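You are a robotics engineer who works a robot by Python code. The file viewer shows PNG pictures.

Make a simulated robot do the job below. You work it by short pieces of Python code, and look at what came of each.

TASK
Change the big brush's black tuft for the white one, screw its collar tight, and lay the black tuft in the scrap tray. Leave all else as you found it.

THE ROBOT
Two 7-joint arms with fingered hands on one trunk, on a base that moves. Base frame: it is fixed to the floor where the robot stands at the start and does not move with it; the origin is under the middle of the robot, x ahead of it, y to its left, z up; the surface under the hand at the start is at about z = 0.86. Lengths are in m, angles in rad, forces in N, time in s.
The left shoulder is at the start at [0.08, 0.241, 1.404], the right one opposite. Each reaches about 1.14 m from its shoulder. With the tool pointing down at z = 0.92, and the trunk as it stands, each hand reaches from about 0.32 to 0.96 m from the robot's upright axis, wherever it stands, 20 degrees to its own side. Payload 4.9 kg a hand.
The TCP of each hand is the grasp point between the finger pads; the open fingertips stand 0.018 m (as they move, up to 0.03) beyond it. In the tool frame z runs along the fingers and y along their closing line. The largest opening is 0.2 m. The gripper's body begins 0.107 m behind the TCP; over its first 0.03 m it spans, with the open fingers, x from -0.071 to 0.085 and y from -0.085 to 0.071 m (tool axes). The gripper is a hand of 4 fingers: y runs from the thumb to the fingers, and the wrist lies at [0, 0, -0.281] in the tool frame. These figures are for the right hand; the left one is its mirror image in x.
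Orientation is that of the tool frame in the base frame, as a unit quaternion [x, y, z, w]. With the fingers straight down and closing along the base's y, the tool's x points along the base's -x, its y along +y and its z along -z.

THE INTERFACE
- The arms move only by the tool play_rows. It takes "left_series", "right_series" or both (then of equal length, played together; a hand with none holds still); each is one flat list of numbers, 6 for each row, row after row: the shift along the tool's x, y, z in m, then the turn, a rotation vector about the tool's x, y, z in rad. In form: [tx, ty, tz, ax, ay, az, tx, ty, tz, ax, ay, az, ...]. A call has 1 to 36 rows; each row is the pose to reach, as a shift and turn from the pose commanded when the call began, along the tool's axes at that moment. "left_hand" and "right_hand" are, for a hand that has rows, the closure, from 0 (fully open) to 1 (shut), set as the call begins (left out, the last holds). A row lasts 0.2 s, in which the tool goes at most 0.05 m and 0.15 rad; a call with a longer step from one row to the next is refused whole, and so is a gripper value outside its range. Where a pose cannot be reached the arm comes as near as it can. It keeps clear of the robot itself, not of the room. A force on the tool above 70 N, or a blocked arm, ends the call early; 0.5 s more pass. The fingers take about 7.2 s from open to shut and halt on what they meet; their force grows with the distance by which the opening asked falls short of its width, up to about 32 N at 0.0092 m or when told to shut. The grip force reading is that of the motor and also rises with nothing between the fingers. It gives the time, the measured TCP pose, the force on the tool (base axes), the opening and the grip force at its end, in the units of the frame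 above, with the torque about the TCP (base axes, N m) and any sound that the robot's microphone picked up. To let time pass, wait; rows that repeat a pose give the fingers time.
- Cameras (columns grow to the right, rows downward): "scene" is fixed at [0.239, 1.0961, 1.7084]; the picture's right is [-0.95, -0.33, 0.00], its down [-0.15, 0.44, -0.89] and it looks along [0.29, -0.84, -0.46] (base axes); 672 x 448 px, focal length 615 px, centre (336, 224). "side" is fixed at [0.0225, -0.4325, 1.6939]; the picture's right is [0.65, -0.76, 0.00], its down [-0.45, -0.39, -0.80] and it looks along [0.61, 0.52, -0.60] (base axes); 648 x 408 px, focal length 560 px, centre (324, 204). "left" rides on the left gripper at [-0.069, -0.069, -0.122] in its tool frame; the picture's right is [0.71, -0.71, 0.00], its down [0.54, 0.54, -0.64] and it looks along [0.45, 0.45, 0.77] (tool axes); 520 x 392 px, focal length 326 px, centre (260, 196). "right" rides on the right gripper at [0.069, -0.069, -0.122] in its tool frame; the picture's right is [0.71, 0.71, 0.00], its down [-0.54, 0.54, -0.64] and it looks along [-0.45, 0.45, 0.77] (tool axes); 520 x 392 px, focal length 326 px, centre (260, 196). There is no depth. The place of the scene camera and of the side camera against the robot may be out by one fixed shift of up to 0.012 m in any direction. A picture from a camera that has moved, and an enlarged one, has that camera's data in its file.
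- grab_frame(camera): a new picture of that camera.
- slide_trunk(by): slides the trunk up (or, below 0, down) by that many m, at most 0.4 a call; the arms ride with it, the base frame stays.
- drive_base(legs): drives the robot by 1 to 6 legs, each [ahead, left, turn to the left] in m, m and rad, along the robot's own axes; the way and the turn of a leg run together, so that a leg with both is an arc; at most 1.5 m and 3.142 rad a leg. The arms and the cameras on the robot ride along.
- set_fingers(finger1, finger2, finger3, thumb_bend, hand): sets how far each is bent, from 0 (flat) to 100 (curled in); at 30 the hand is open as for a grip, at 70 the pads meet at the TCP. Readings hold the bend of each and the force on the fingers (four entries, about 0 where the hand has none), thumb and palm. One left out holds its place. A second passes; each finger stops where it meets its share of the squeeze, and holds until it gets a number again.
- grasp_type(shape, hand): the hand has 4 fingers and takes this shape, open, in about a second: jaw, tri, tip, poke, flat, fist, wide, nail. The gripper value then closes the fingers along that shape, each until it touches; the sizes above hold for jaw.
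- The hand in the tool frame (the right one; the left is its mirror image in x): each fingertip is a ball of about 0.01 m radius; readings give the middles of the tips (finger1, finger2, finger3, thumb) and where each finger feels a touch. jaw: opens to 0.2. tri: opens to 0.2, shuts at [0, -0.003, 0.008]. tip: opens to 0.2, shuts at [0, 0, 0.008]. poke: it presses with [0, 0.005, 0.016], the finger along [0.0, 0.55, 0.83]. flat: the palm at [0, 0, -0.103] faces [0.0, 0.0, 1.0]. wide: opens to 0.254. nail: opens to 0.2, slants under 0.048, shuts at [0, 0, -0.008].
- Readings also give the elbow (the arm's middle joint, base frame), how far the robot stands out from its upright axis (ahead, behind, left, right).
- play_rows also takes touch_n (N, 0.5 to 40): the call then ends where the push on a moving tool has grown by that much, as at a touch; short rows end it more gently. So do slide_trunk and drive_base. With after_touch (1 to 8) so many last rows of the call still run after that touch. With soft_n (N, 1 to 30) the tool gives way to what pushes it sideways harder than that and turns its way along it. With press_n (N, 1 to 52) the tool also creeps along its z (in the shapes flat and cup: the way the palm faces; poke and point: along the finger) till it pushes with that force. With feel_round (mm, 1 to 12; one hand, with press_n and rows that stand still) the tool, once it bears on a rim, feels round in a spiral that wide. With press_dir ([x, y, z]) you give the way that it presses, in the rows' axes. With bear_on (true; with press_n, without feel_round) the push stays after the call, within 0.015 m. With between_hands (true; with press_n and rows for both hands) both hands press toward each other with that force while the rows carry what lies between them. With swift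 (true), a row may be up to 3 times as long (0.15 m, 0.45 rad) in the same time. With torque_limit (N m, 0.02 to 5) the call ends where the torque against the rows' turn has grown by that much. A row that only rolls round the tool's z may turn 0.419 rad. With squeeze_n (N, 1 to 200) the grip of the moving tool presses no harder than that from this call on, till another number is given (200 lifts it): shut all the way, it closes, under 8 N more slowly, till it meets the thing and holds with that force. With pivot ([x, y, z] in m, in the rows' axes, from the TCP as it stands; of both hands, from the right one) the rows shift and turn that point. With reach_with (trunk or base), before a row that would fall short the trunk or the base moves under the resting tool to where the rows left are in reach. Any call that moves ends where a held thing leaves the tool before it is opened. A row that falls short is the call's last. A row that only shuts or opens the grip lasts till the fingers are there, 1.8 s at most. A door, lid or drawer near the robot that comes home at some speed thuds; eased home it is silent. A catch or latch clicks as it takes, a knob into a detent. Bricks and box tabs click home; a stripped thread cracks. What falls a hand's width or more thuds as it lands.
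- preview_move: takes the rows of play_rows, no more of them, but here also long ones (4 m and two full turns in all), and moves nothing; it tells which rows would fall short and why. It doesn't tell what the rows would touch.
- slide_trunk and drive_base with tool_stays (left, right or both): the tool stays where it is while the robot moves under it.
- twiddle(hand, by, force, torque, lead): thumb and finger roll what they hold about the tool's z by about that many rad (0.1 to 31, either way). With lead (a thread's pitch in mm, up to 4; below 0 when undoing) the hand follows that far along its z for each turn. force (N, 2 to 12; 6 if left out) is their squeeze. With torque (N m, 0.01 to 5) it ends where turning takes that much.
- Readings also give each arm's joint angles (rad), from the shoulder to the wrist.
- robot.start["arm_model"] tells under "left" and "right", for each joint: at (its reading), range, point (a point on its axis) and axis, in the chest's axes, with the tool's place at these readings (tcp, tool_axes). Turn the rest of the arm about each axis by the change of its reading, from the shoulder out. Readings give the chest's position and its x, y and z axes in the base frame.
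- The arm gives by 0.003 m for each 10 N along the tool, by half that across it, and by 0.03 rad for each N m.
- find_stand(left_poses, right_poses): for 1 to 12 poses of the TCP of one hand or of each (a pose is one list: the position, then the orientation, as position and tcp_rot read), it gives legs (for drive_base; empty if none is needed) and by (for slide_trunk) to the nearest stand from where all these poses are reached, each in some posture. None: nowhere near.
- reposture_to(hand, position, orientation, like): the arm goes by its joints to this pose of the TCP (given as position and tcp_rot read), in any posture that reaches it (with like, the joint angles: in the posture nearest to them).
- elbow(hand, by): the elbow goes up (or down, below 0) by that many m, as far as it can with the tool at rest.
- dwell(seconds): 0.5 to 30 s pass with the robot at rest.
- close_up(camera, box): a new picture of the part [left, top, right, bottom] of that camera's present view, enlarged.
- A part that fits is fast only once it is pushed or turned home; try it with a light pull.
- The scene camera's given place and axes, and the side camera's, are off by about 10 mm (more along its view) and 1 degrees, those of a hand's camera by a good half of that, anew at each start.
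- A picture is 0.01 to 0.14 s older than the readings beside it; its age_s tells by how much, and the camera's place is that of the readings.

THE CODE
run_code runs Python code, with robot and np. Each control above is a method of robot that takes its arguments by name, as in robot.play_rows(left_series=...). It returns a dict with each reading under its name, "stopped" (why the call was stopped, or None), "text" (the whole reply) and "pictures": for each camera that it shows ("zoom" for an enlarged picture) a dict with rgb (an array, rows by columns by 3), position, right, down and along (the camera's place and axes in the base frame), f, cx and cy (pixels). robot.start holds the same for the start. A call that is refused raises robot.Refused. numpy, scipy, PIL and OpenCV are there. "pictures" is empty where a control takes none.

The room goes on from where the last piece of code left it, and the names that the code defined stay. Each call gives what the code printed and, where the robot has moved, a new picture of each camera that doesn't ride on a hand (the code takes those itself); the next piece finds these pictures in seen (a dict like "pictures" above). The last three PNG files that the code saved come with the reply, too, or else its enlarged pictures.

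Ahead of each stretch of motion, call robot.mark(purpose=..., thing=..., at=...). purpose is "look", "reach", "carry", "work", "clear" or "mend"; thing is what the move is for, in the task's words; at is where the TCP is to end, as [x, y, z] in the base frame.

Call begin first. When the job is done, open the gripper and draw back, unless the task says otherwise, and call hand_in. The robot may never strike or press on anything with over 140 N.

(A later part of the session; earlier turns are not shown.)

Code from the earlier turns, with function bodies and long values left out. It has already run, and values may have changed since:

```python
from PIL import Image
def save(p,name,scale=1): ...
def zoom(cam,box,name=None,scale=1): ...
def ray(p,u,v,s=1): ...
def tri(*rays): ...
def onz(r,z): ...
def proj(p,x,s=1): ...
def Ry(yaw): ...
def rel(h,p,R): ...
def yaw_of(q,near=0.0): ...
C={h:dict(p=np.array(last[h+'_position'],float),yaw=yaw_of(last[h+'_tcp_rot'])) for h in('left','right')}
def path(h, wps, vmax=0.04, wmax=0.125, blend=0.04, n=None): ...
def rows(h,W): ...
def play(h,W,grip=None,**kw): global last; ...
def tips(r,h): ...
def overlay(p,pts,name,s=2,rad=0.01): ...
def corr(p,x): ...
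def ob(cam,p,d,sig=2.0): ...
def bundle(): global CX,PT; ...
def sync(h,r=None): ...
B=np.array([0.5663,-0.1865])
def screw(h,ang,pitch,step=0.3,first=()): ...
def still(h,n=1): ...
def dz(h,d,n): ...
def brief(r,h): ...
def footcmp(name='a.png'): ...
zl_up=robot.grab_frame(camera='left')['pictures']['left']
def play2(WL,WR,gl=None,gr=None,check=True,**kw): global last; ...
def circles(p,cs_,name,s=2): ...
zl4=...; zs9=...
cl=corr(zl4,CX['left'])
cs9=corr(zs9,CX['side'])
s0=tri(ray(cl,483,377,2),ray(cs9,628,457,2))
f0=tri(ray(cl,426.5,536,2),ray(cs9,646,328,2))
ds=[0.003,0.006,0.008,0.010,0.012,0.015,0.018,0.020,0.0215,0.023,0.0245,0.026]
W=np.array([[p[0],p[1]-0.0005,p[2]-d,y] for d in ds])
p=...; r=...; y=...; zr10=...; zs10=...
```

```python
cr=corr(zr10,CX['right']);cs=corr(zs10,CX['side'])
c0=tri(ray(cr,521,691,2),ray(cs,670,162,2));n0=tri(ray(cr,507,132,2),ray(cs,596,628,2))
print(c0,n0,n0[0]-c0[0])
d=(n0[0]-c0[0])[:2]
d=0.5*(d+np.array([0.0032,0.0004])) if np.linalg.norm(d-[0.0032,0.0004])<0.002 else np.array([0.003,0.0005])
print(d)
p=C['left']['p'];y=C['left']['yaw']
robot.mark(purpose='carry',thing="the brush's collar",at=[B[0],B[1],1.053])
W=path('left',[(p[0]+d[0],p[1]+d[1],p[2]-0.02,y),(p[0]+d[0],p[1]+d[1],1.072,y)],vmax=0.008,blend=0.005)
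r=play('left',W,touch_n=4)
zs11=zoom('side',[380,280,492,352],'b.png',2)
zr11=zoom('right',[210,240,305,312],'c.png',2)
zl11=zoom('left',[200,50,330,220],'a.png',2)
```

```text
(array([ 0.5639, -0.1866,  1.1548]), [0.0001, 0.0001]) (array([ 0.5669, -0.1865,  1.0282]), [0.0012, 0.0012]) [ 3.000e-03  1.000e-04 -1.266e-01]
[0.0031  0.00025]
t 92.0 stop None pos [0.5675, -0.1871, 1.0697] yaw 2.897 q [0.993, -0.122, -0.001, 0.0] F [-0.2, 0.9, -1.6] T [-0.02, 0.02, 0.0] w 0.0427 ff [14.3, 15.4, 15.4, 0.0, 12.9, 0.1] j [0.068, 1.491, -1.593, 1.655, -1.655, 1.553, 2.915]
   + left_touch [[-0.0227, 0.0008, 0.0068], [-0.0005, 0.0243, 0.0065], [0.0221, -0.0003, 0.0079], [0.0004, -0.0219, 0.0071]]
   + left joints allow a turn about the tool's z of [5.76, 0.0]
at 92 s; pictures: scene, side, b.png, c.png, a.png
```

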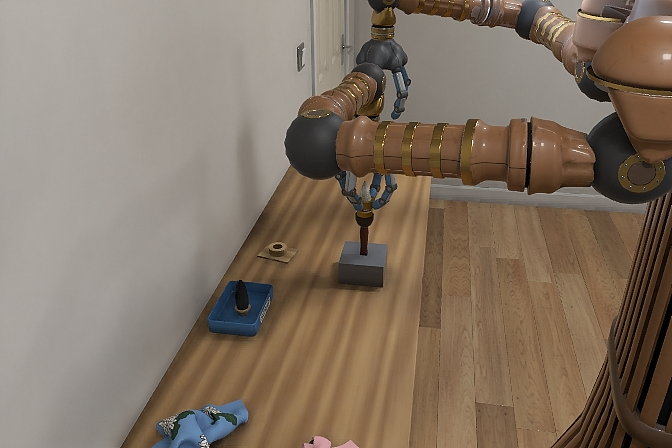

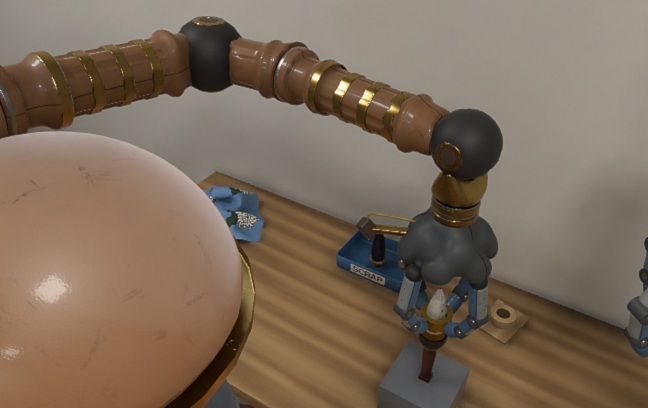

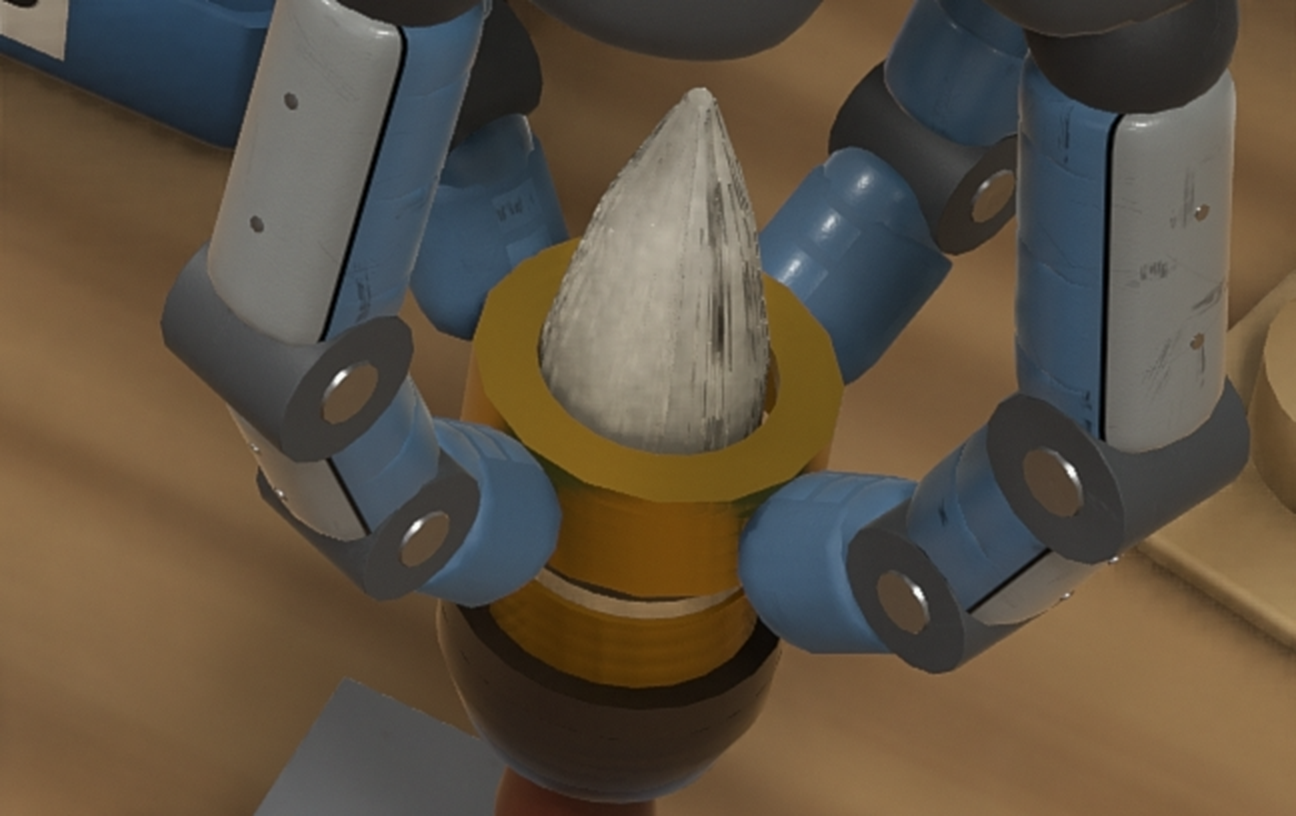

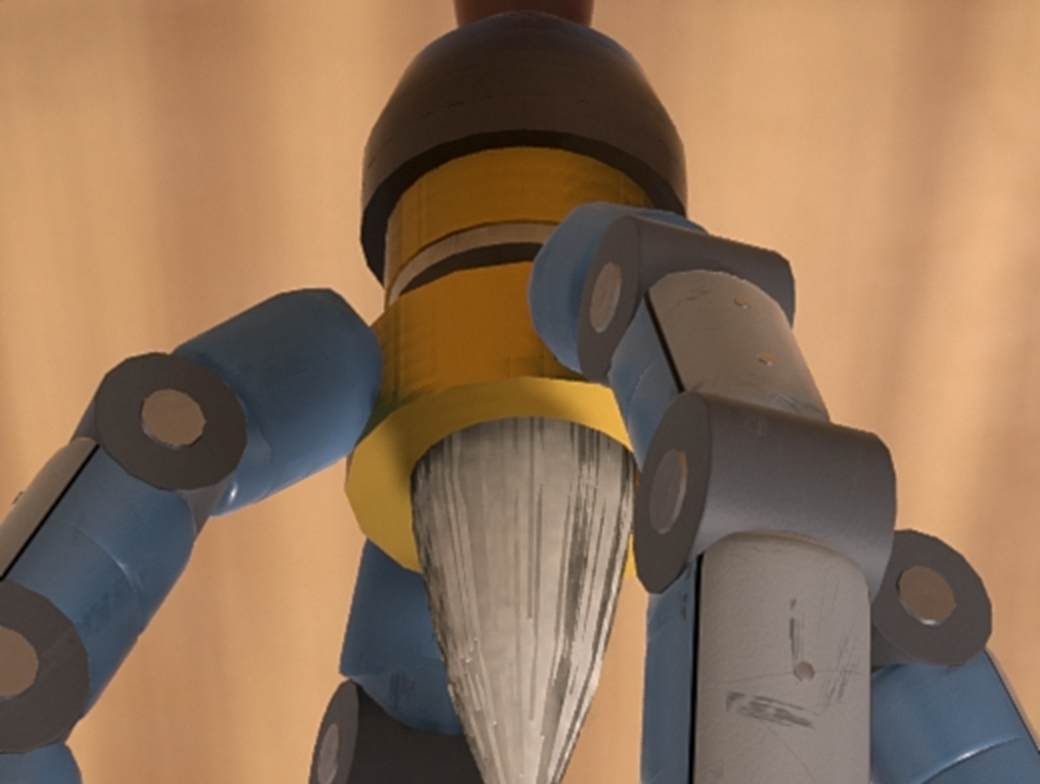

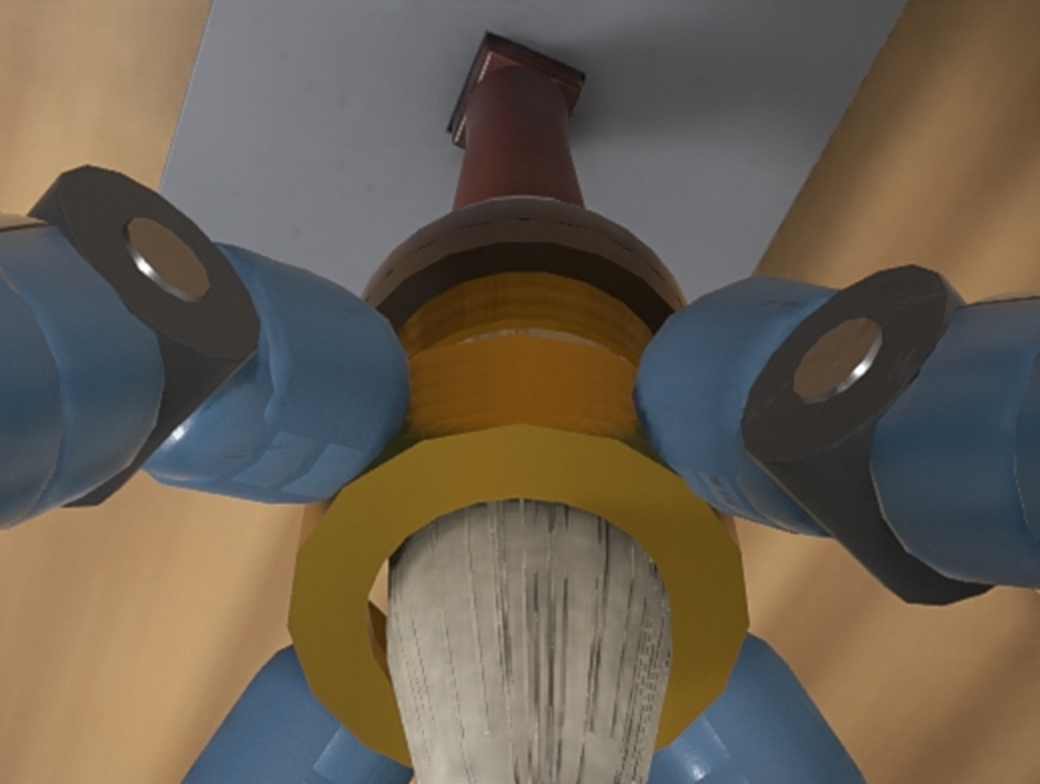

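```python
y=C['left']['yaw'];p=C['left']['p'].copy()
ds=[0.003,0.006,0.008,0.010,0.012,0.014,0.0155,0.017,0.0185,0.020,0.0215]
W=np.array([[p[0]+0.0003,p[1]+0.0006,p[2]-d,y] for d in ds])
r=play('left',W,touch_n=3.5)
footcmp()
z=zoom('right',[210,240,305,312],'b.png',2)
z=zoom('left',[200,50,330,220],'c.png',2)
```

```text
t 94.8 stop stopped in row 11 (left hand): the force on the tool changed by as much as was asked; the commanded pose now lies on the row's line, as far along as the tool got pos [0.5678, -0.186, 1.0521] yaw 2.897 q [0.993, -0.122, -0.001, 0.0] F [-0.7, -0.5, 0.7] T [-0.02, 0.0, 0.01] w 0.0427 ff [14.3, 15.2, 15.5, 0.0, 13.2, 0.0] j [0.07, 1.471, -1.614, 1.649, -1.676, 1.532, 2.909]
   + left_touch [[-0.0235, -0.0002, 0.0072], [0.0001, 0.0246, 0.0069], [0.0222, -0.0007, 0.008], [0.0003, -0.022, 0.0062]]
   + left joints allow a turn about the tool's z of [5.76, -0.175]
   + stopped in row 11 (left hand) the force on the tool changed by as much as was asked; the commanded pose now lies on the row's line, as far along as the tool got
at 95 s; pictures: scene, side, a.png, b.png, c.png
```

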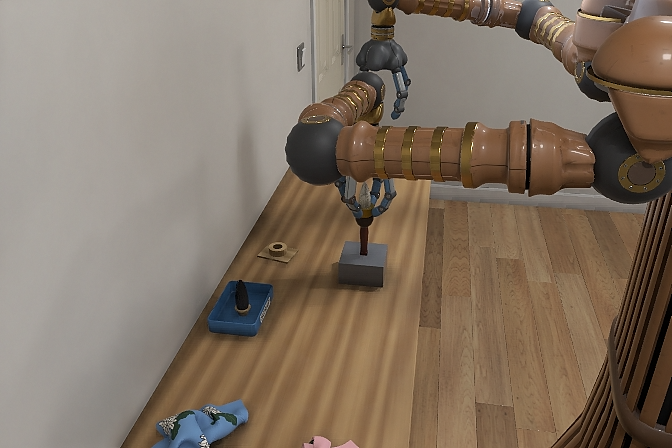

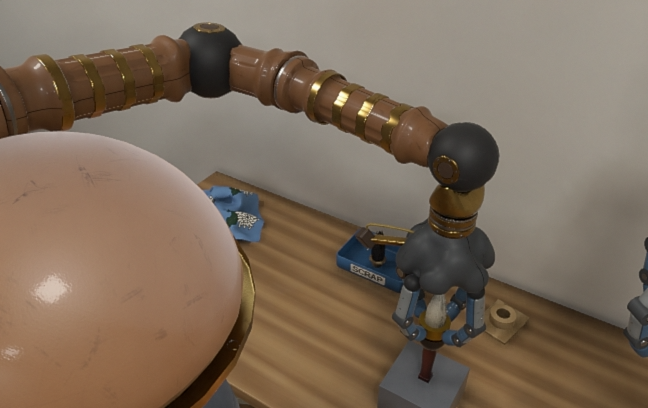

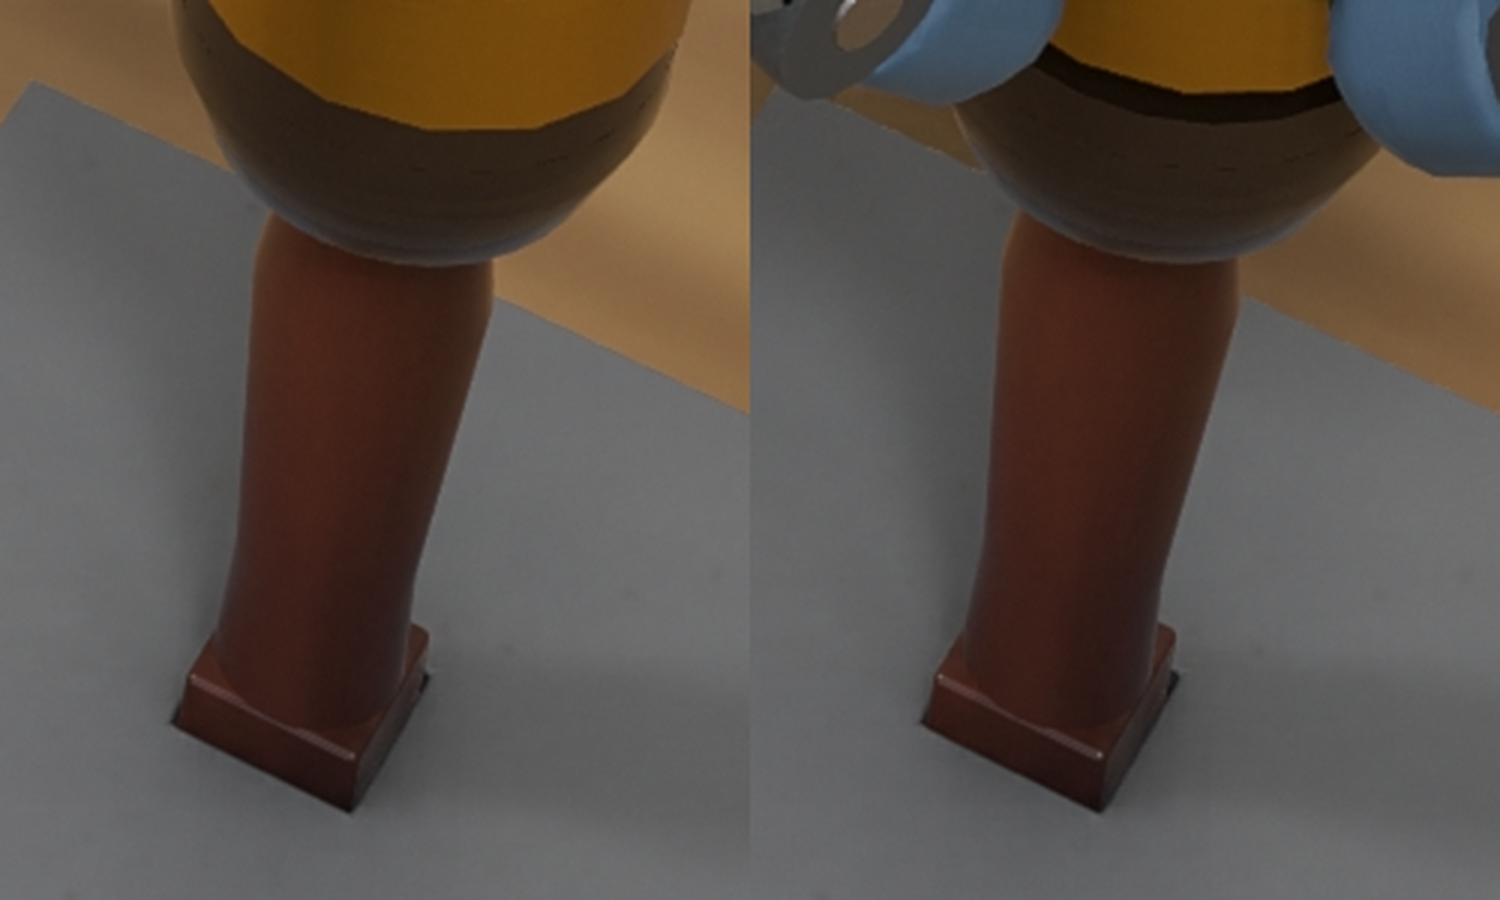

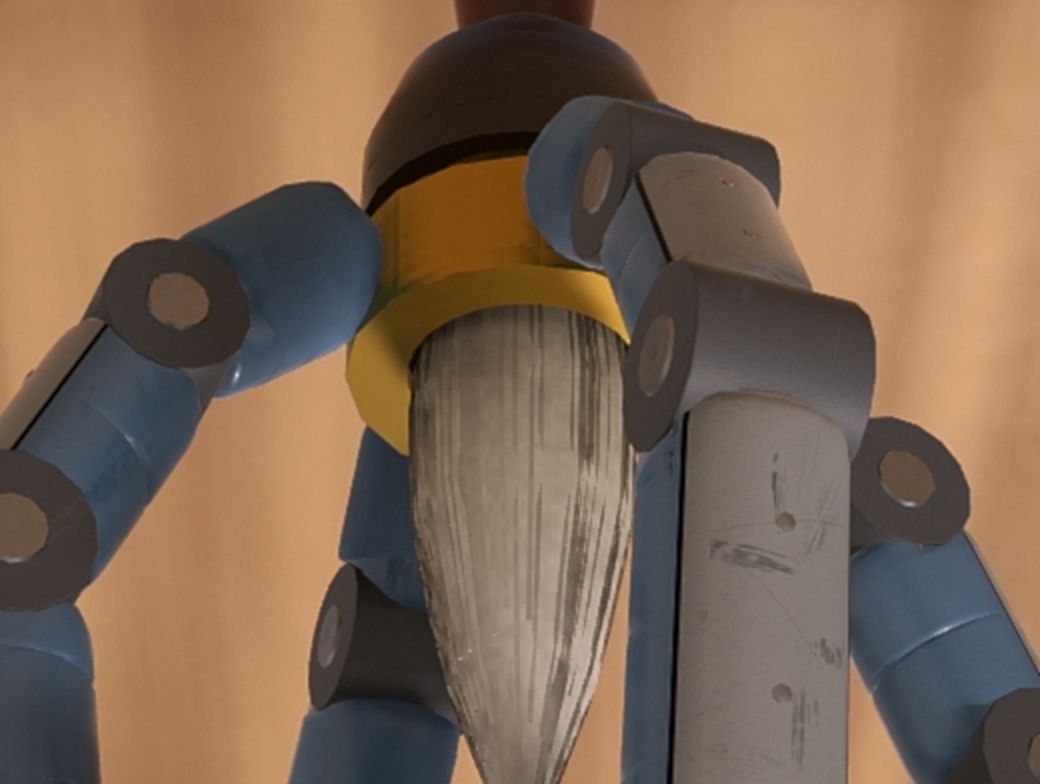

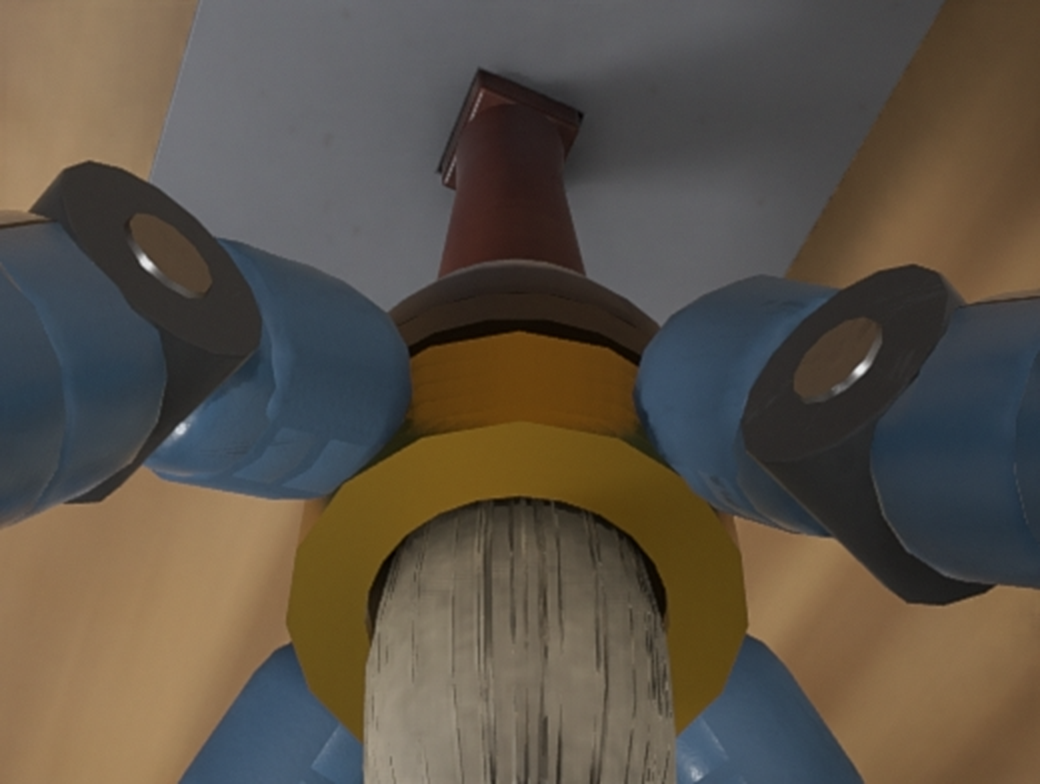

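```python
robot.mark(purpose='work',thing="the brush's collar",at=[B[0],B[1],1.048])
C['left']['yaw']=2.901
W=screw('left',-5.6,0.0,0.35,(0.1,0.15,0.2,0.25))
try:
    r=play('left',W,press_n=4,torque_limit=0.25)
    footcmp()
    z=zoom('right',[210,240,305,312],'b.png',2)
    z=zoom('left',[200,50,330,220],'c.png',2)
except robot.Refused as e: print('refused',e)
```

```text
t 100.0 stop None pos [0.5683, -0.1865, 1.0506] yaw -2.708 q [0.977, 0.215, -0.001, 0.0] F [0.0, 1.2, 3.1] T [-0.03, -0.01, 0.03] w 0.0424 ff [14.5, 14.6, 15.2, 0.0, 12.6, 0.1] j [0.058, 1.574, -1.721, 1.644, -1.58, 1.419, -2.69]
   + left_touch [[-0.0226, -0.0003, 0.0066], [-0.0003, 0.0243, 0.0081], [0.0231, -0.0003, 0.0083], [0.0, -0.0215, 0.0067]]
   + left joints allow a turn about the tool's z of [0.175, -5.76]
at 100 s; pictures: scene, side, a.png, b.png, c.png
```

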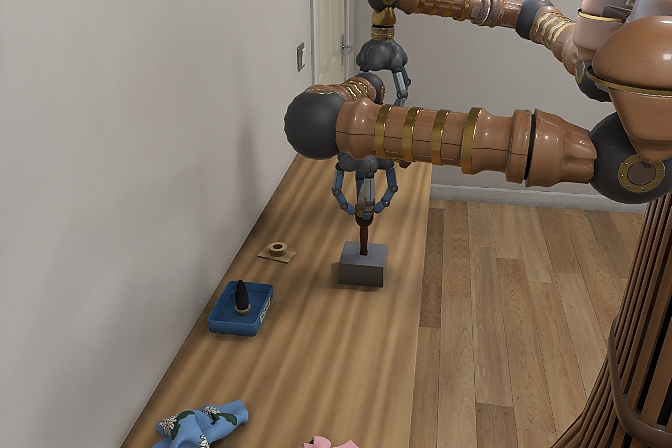

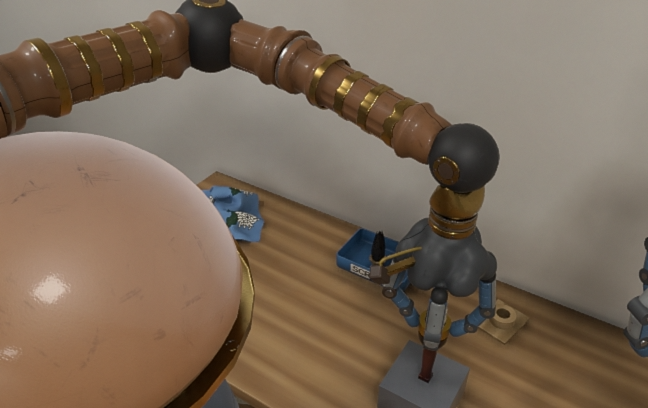

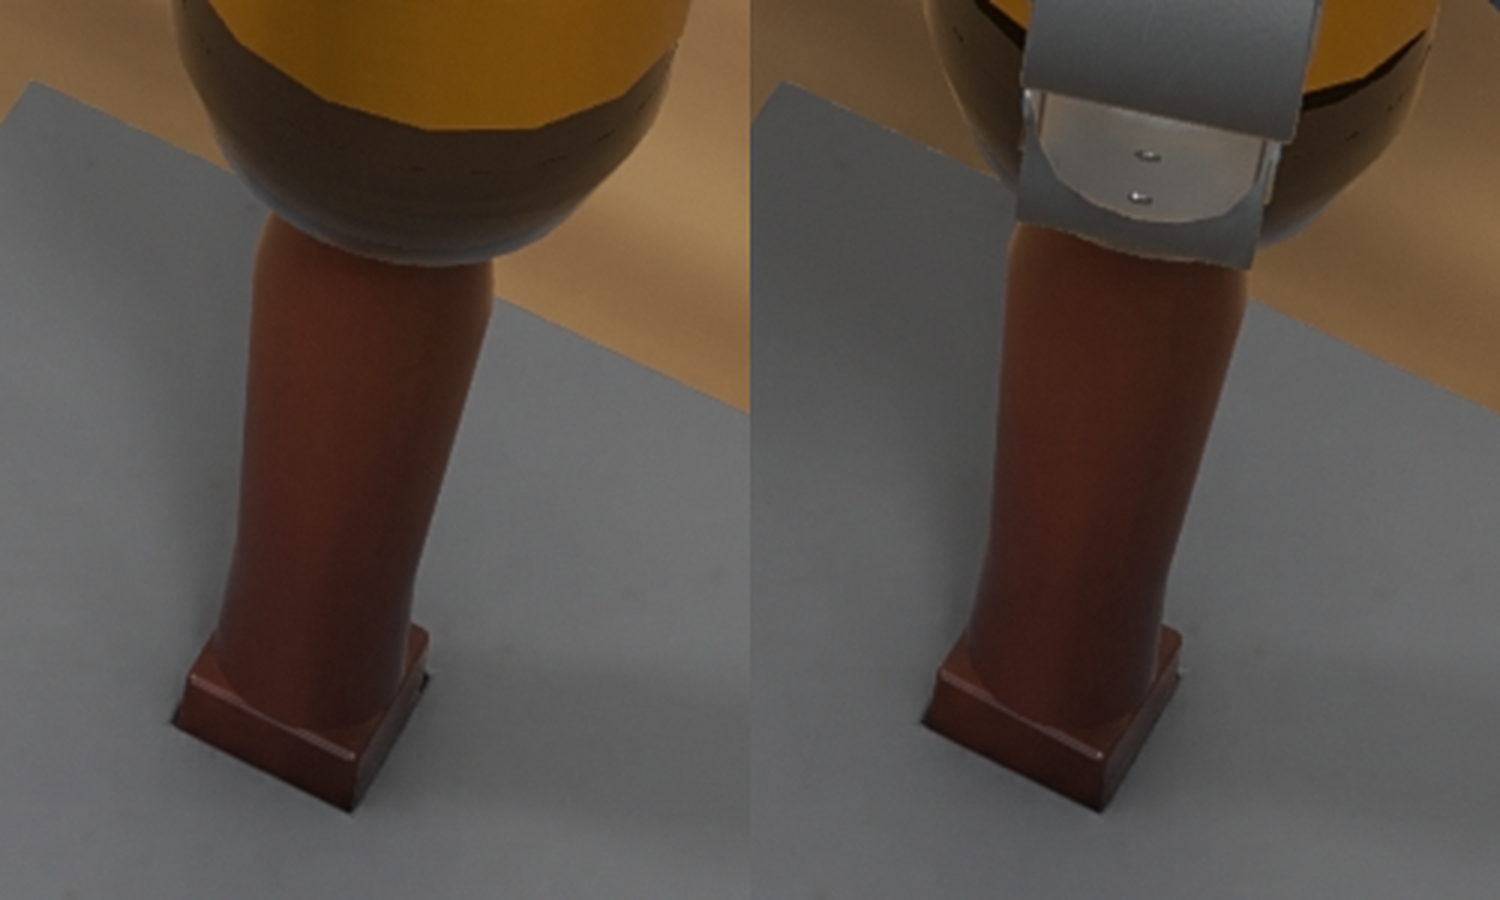

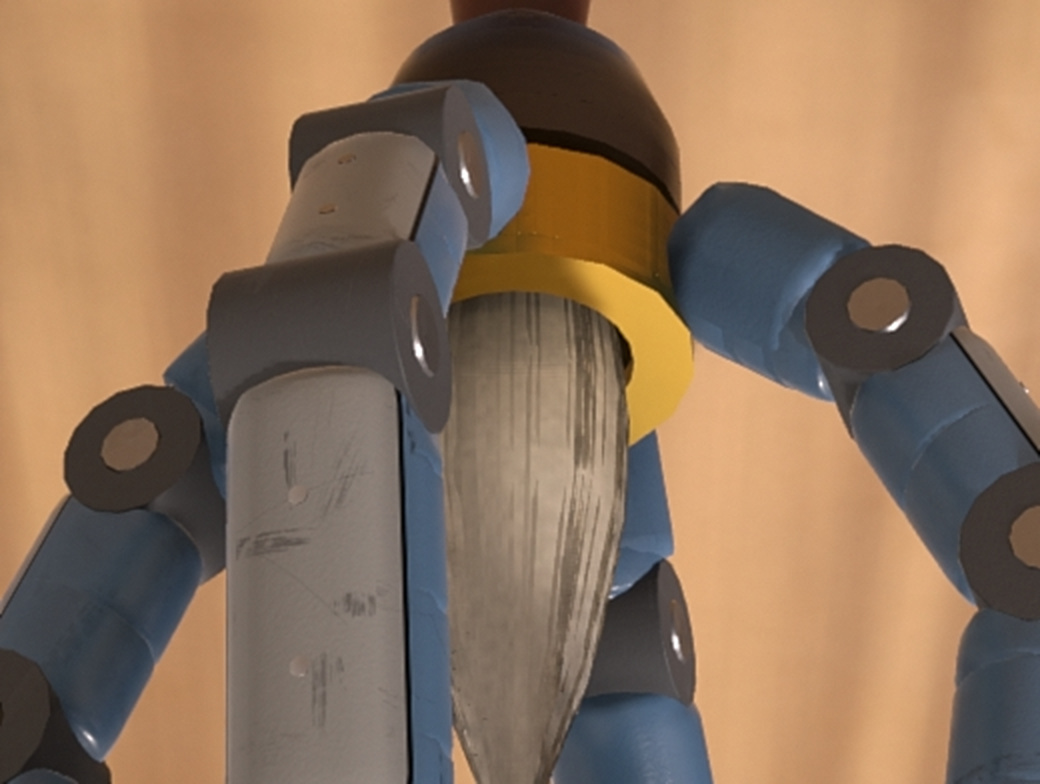

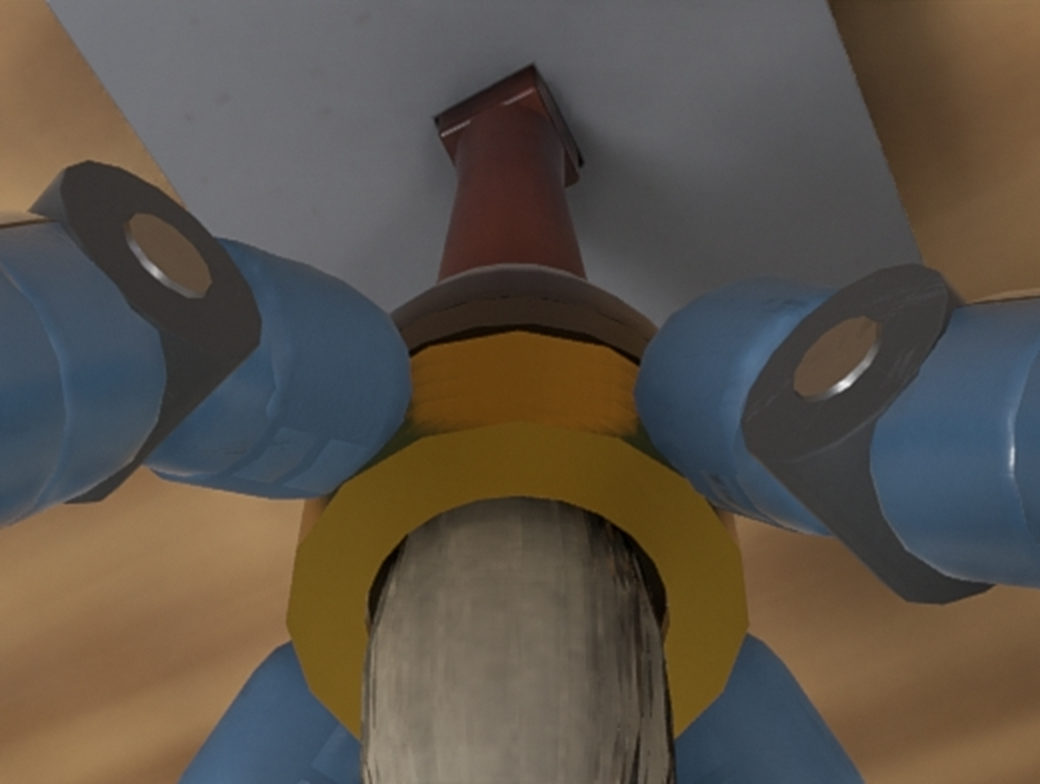

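```python
robot.mark(purpose='work',thing="the brush's collar",at=[B[0],B[1],1.048])
for i in range(2):
    C['left']['yaw']=-2.70
    r=play('left',still('left'),grip=0.71)
    if r['left_grip_width']<0.053: print('not open');break
    W=screw('left',5.6,0.0,0.41,(0.2,)); k=np.linspace(0,1,len(W)+1)[1:]
    if i==0: W[:,0]+=-0.0008*k
    r=play('left',W)
    if r['stopped']: break
    r=play('left',still('left'),grip=1.0,squeeze_n=16)
    r=play('left',screw('left',-5.6,0.0,0.37,(0.15,)),press_n=3,torque_limit=0.25)
    if r['stopped']: break
footcmp()
z=zoom('right',[210,240,305,312],'b.png',2)
z=zoom('left',[200,50,330,220],'c.png',2)
```

```text
t 101.3 stop None pos [0.5688, -0.1847, 1.0494] yaw -2.7 q [0.976, 0.219, -0.001, -0.002] F [0.6, 0.1, -0.1] T [0.0, 0.0, 0.0] w 0.0571 ff [0.0, 0.0, 0.1, 0.0, 0.0, 0.1] j [0.059, 1.573, -1.723, 1.646, -1.581, 1.419, -2.683]
   + left_mean force [-0.1, -0.02, 1.44]
   + right_mean force [0.0, 0.08, 0.12]
   + left joints allow a turn about the tool's z of [0.175, -5.76]
t 105.0 stop None pos [0.5662, -0.1865, 1.0503] yaw 2.905 q [0.993, -0.118, -0.002, -0.002] F [-0.3, 0.1, -0.2] T [-0.03, 0.0, 0.01] w 0.0579 ff [0.0, 0.1, 0.1, 0.0, 0.0, 0.0] j [0.063, 1.531, -1.684, 1.648, -1.621, 1.463, 2.923]
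   + left joints allow a turn about the tool's z of [5.76, 0.0]
t 106.8 stop None pos [0.566, -0.1863, 1.0501] yaw 2.897 q [0.993, -0.122, -0.001, -0.002] F [0.5, -0.5, 0.2] T [0.02, -0.03, 0.06] w 0.0426 ff [13.2, 13.2, 13.7, 0.0, 12.8, 0.0] j [0.063, 1.532, -1.684, 1.649, -1.621, 1.463, 2.92]
   + left_mean force [-0.01, -0.12, 0.17]
   + left_touch [[-0.0235, -0.0011, 0.0084], [-0.0018, 0.0238, 0.007], [0.0234, 0.0009, 0.0072], [0.0017, -0.022, 0.0072]]
   + right_mean force [-0.1, -0.37, 0.07]
   + left joints allow a turn about the tool's z of [5.76, 0.0]
t 111.8 stop None pos [0.5666, -0.1855, 1.047] yaw -2.704 q [0.976, 0.217, -0.001, 0.001] F [0.1, 0.2, 2.1] T [0.01, -0.02, 0.04] w 0.0426 ff [14.2, 13.9, 14.4, 0.1, 14.0, 0.1] j [0.056, 1.587, -1.745, 1.648, -1.569, 1.393, -2.684]
   + left_touch [[-0.023, -0.0013, 0.0086], [-0.0009, 0.0243, 0.0082], [0.0228, 0.001, 0.0076], [0.0012, -0.0222, 0.0067]]
   + left joints allow a turn about the tool's z of [0.175, -5.585]
t 113.5 stop None pos [0.567, -0.1843, 1.0454] yaw -2.702 q [0.976, 0.218, -0.002, 0.001] F [0.1, -0.5, 0.1] T [0.0, -0.01, 0.01] w 0.0585 ff [0.1, 0.0, 0.0, 0.0, 0.0, 0.0] j [0.058, 1.587, -1.747, 1.648, -1.571, 1.391, -2.681]
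   + left_mean force [-0.03, 0.0, 0.34]
   + right_mean force [0.1, 0.12, 0.14]
   + left joints allow a turn about the tool's z of [0.175, -5.585]
t 117.2 stop None pos [0.5666, -0.1855, 1.0448] yaw 2.905 q [0.993, -0.118, -0.001, -0.001] F [0.2, 0.0, 0.1] T [0.0, 0.01, 0.0] w 0.0585 ff [0.0, 0.0, 0.0, 0.2, 0.0, 0.1] j [0.054, 1.599, -1.758, 1.651, -1.56, 1.381, 2.927]
   + left joints allow a turn about the tool's z of [5.76, 0.0]
t 118.7 stop None pos [0.5676, -0.1839, 1.0446] yaw 2.895 q [0.992, -0.123, -0.001, -0.001] F [-0.3, -0.5, -0.7] T [0.01, 0.02, 0.03] w 0.0433 ff [13.7, 14.4, 14.8, 0.1, 13.0, 0.0] j [0.054, 1.599, -1.759, 1.651, -1.562, 1.381, 2.92]
   + left_mean force [0.12, -0.1, 0.26]
   + left_touch [[-0.0234, 0.0016, 0.0076], [0.0006, 0.0242, 0.0081], [0.0239, -0.0011, 0.008], [-0.0014, -0.0234, 0.0076]]
   + right_mean force [0.09, -0.09, 0.02]
   + left joints allow a turn about the tool's z of [5.76, 0.0]
t 123.8 stop None pos [0.5668, -0.1859, 1.0428] yaw -2.706 q [0.976, 0.216, -0.002, 0.0] F [-0.1, -0.9, 3.0] T [-0.06, 0.01, 0.03] w 0.043 ff [14.3, 15.8, 14.3, 0.1, 12.4, 0.1] j [0.054, 1.597, -1.763, 1.649, -1.56, 1.372, -2.686]
   + left_touch [[-0.0231, 0.0023, 0.0084], [0.0, 0.0244, 0.0077], [0.0237, -0.0009, 0.0073], [-0.0004, -0.0226, 0.0069]]
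   + left joints allow a turn about the tool's z of [0.175, -5.76]
at 124 s; pictures: scene, side, a.png, b.png, c.png
```

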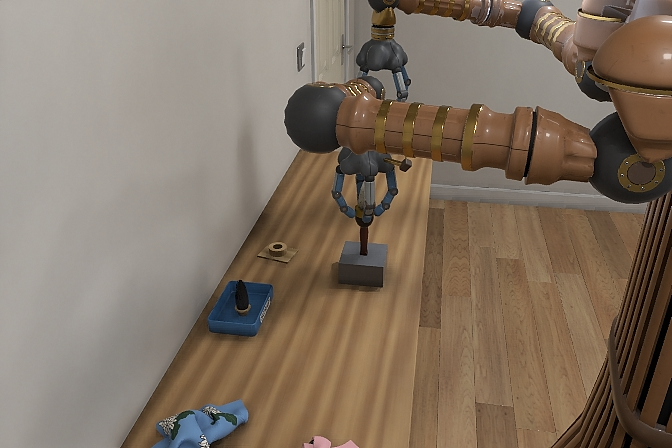

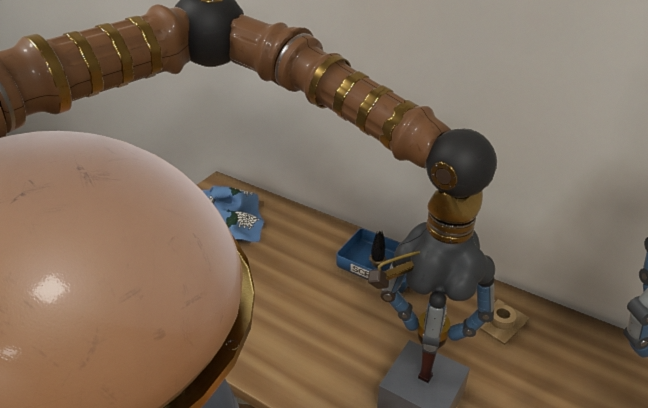

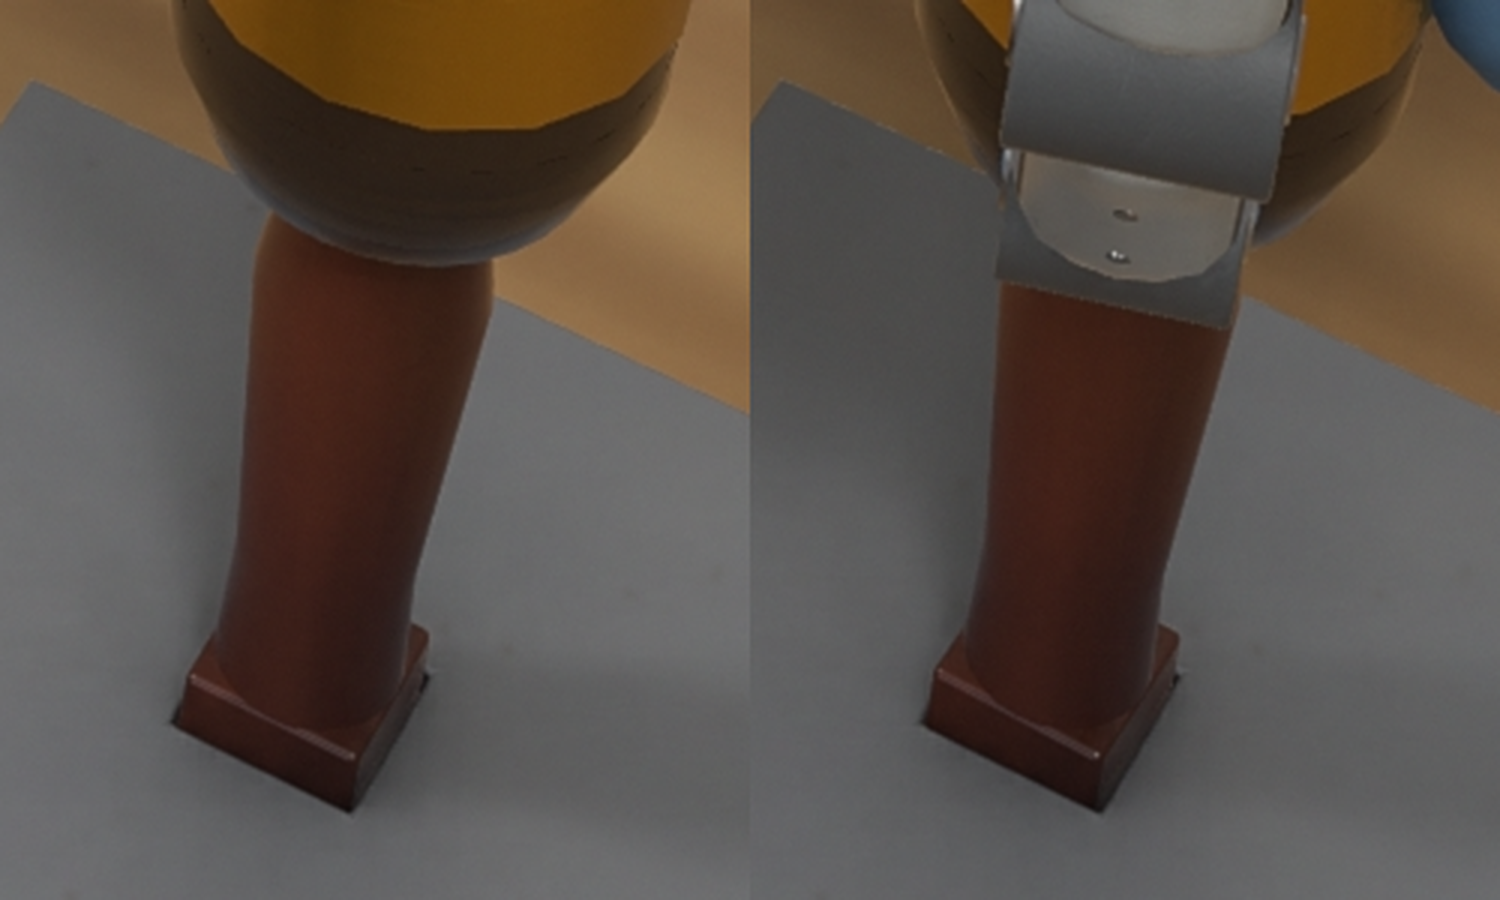

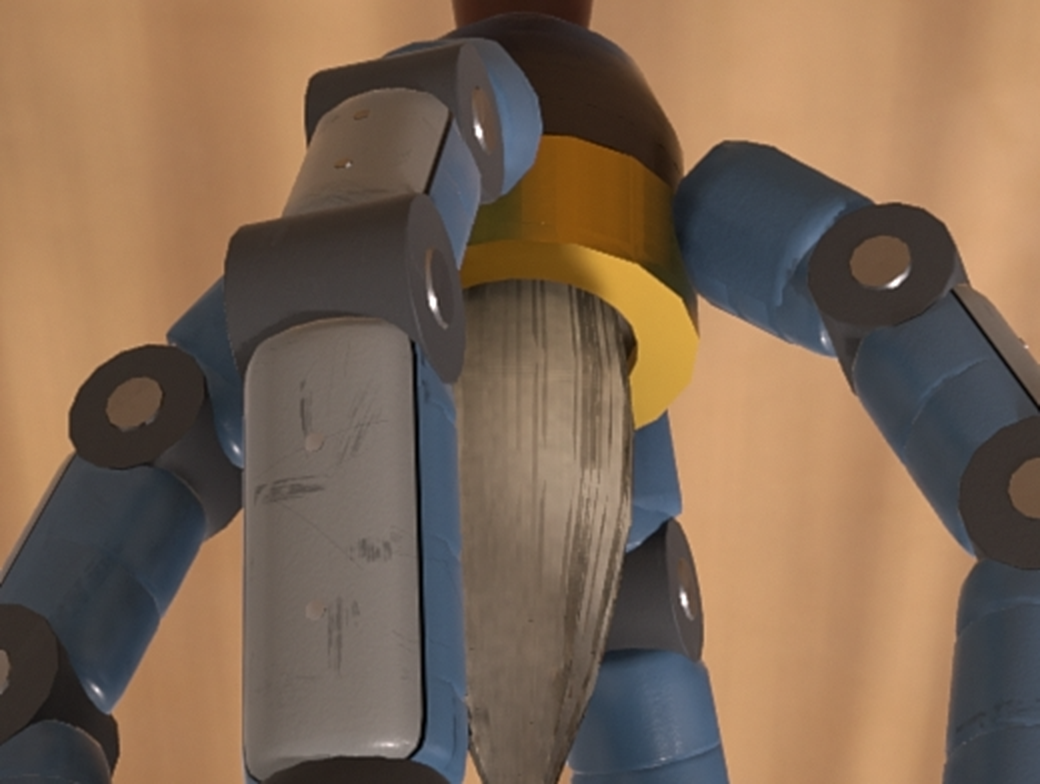

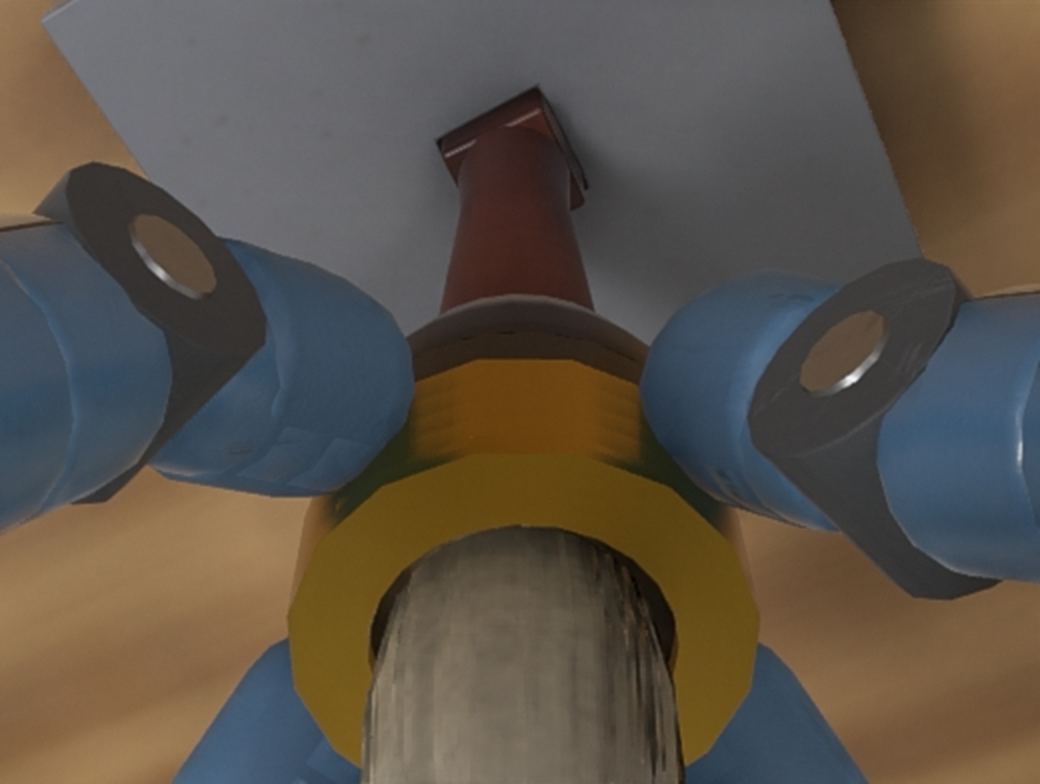

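```python
C['left']['yaw']=-2.70
r=play('left',still('left'),grip=0.71)
r=play('left',screw('left',5.6,0.0062,0.41,(0.2,)))
r=play('left',still('left'),grip=1.0,squeeze_n=24)
zl_a=zoom('left',[200,50,330,220])
r=play('left',screw('left',-5.6,0.0013,0.16),torque_limit=0.2)
print(r['text'][:400])
footcmp()
z=zoom('right',[210,240,305,312],'b.png',2)
zl_b=zoom('left',[200,50,330,220],'c.png',2)
```

```text
t 125.0 stop None pos [0.567, -0.1859, 1.0427] yaw -2.7 q [0.976, 0.219, 0.0, 0.001] F [-1.4, 0.8, 0.1] T [0.02, 0.0, -0.06] w 0.0581 ff [0.1, 0.0, 0.0, 0.1, 0.1, 0.0] j [0.052, 1.599, -1.765, 1.649, -1.562, 1.374, -2.677]
   + left_mean force [-0.02, -0.24, 1.8]
   + right_mean force [0.03, -0.17, -0.04]
   + left joints allow a turn about the tool's z of [0.175, -5.76]
t 128.7 stop None pos [0.5675, -0.1854, 1.0467] yaw 2.901 q [0.993, -0.12, -0.002, 0.0] F [0.0, 0.3, 0.0] T [0.03, -0.02, 0.01] w 0.058 ff [0.0, 0.1, 0.1, 0.0, 0.1, 0.1] j [0.044, 1.649, -1.81, 1.648, -1.51, 1.325, 2.918]
   + left joints allow a turn about the tool's z of [5.76, 0.0]
t 130.3 stop None pos [0.5675, -0.1855, 1.0462] yaw 2.893 q [0.992, -0.124, -0.002, 0.001] F [0.9, -0.4, 0.2] T [-0.05, -0.02, 0.02] w 0.04 ff [15.4, 18.4, 17.4, 0.0, 18.6, 0.0] j [0.044, 1.648, -1.81, 1.649, -1.511, 1.325, 2.911]
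   + left_mean force [0.03, -0.14, 0.27]
   + left_touch [[-0.0228, 0.0009, 0.0067], [0.0002, 0.0238, 0.0073], [0.0226, -0.0003, 0.0079], [-0.0006, -0.0214, 0.0081]]
   + right_mean force [0.04, -0.11, -0.05]
   + left joints allow a turn about the tool's z of [5.76, 0.0]
t 133.8 stop stopped in row 15 (left hand): the torque grew by the amount asked; the commanded pose is now the measured one pos [0.568, -0.1865, 1.0464] yaw -5.556 q [-0.356, 0.935, -0.001, -0.004] F [1.6, -2.2, 0.2] T [-0.07, 0.0, 0.16] w 0.0396 ff [22.2, 22.4, 22.4, 0.0, 24.4, 0.0] j [0.049, 1.625, -1.785, 1.648, -1.532, 1.346, 0.744]
   + left_touch [[-0.0225, 0.0008, 0.0078], [0.0009, 0.0237, 0.0084], [0.0227, 0.0001, 0.0081], [0.0002, -0.0214, 0.0082]]
   + left joints allow a turn about the tool's z of [3.665, -2.269]
   + stopped in row 15 (left hand) the torque grew by the amount asked; the commanded pose is now the measured one
clock: 133.8
left_position: [0.568, -0.1865, 1.0464]
left_tcp_rot: [-0.356, 0.935, -0.001, -0.004]
left_wrist_force: [1.6, -2.2, 0.2]
left_ft_torque: [-0.07, 0.0, 0.16]
left_grip_width: 0.0396
left_finger_force: 24.1
left_shape: jaw
left_bend: [63.0, 62.0, 62.0, 62.0]
left_finger forces: [22.2, 22.4, 22.4, 0.0, 24.4, 0.0]
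left_fingertips: [[-0.0287, 0.0007, 0.0066], [0.0015, 0.03, 0.0086], [0.0301
at 134 s; pictures: scene, side, a.png, b.png, c.png
```

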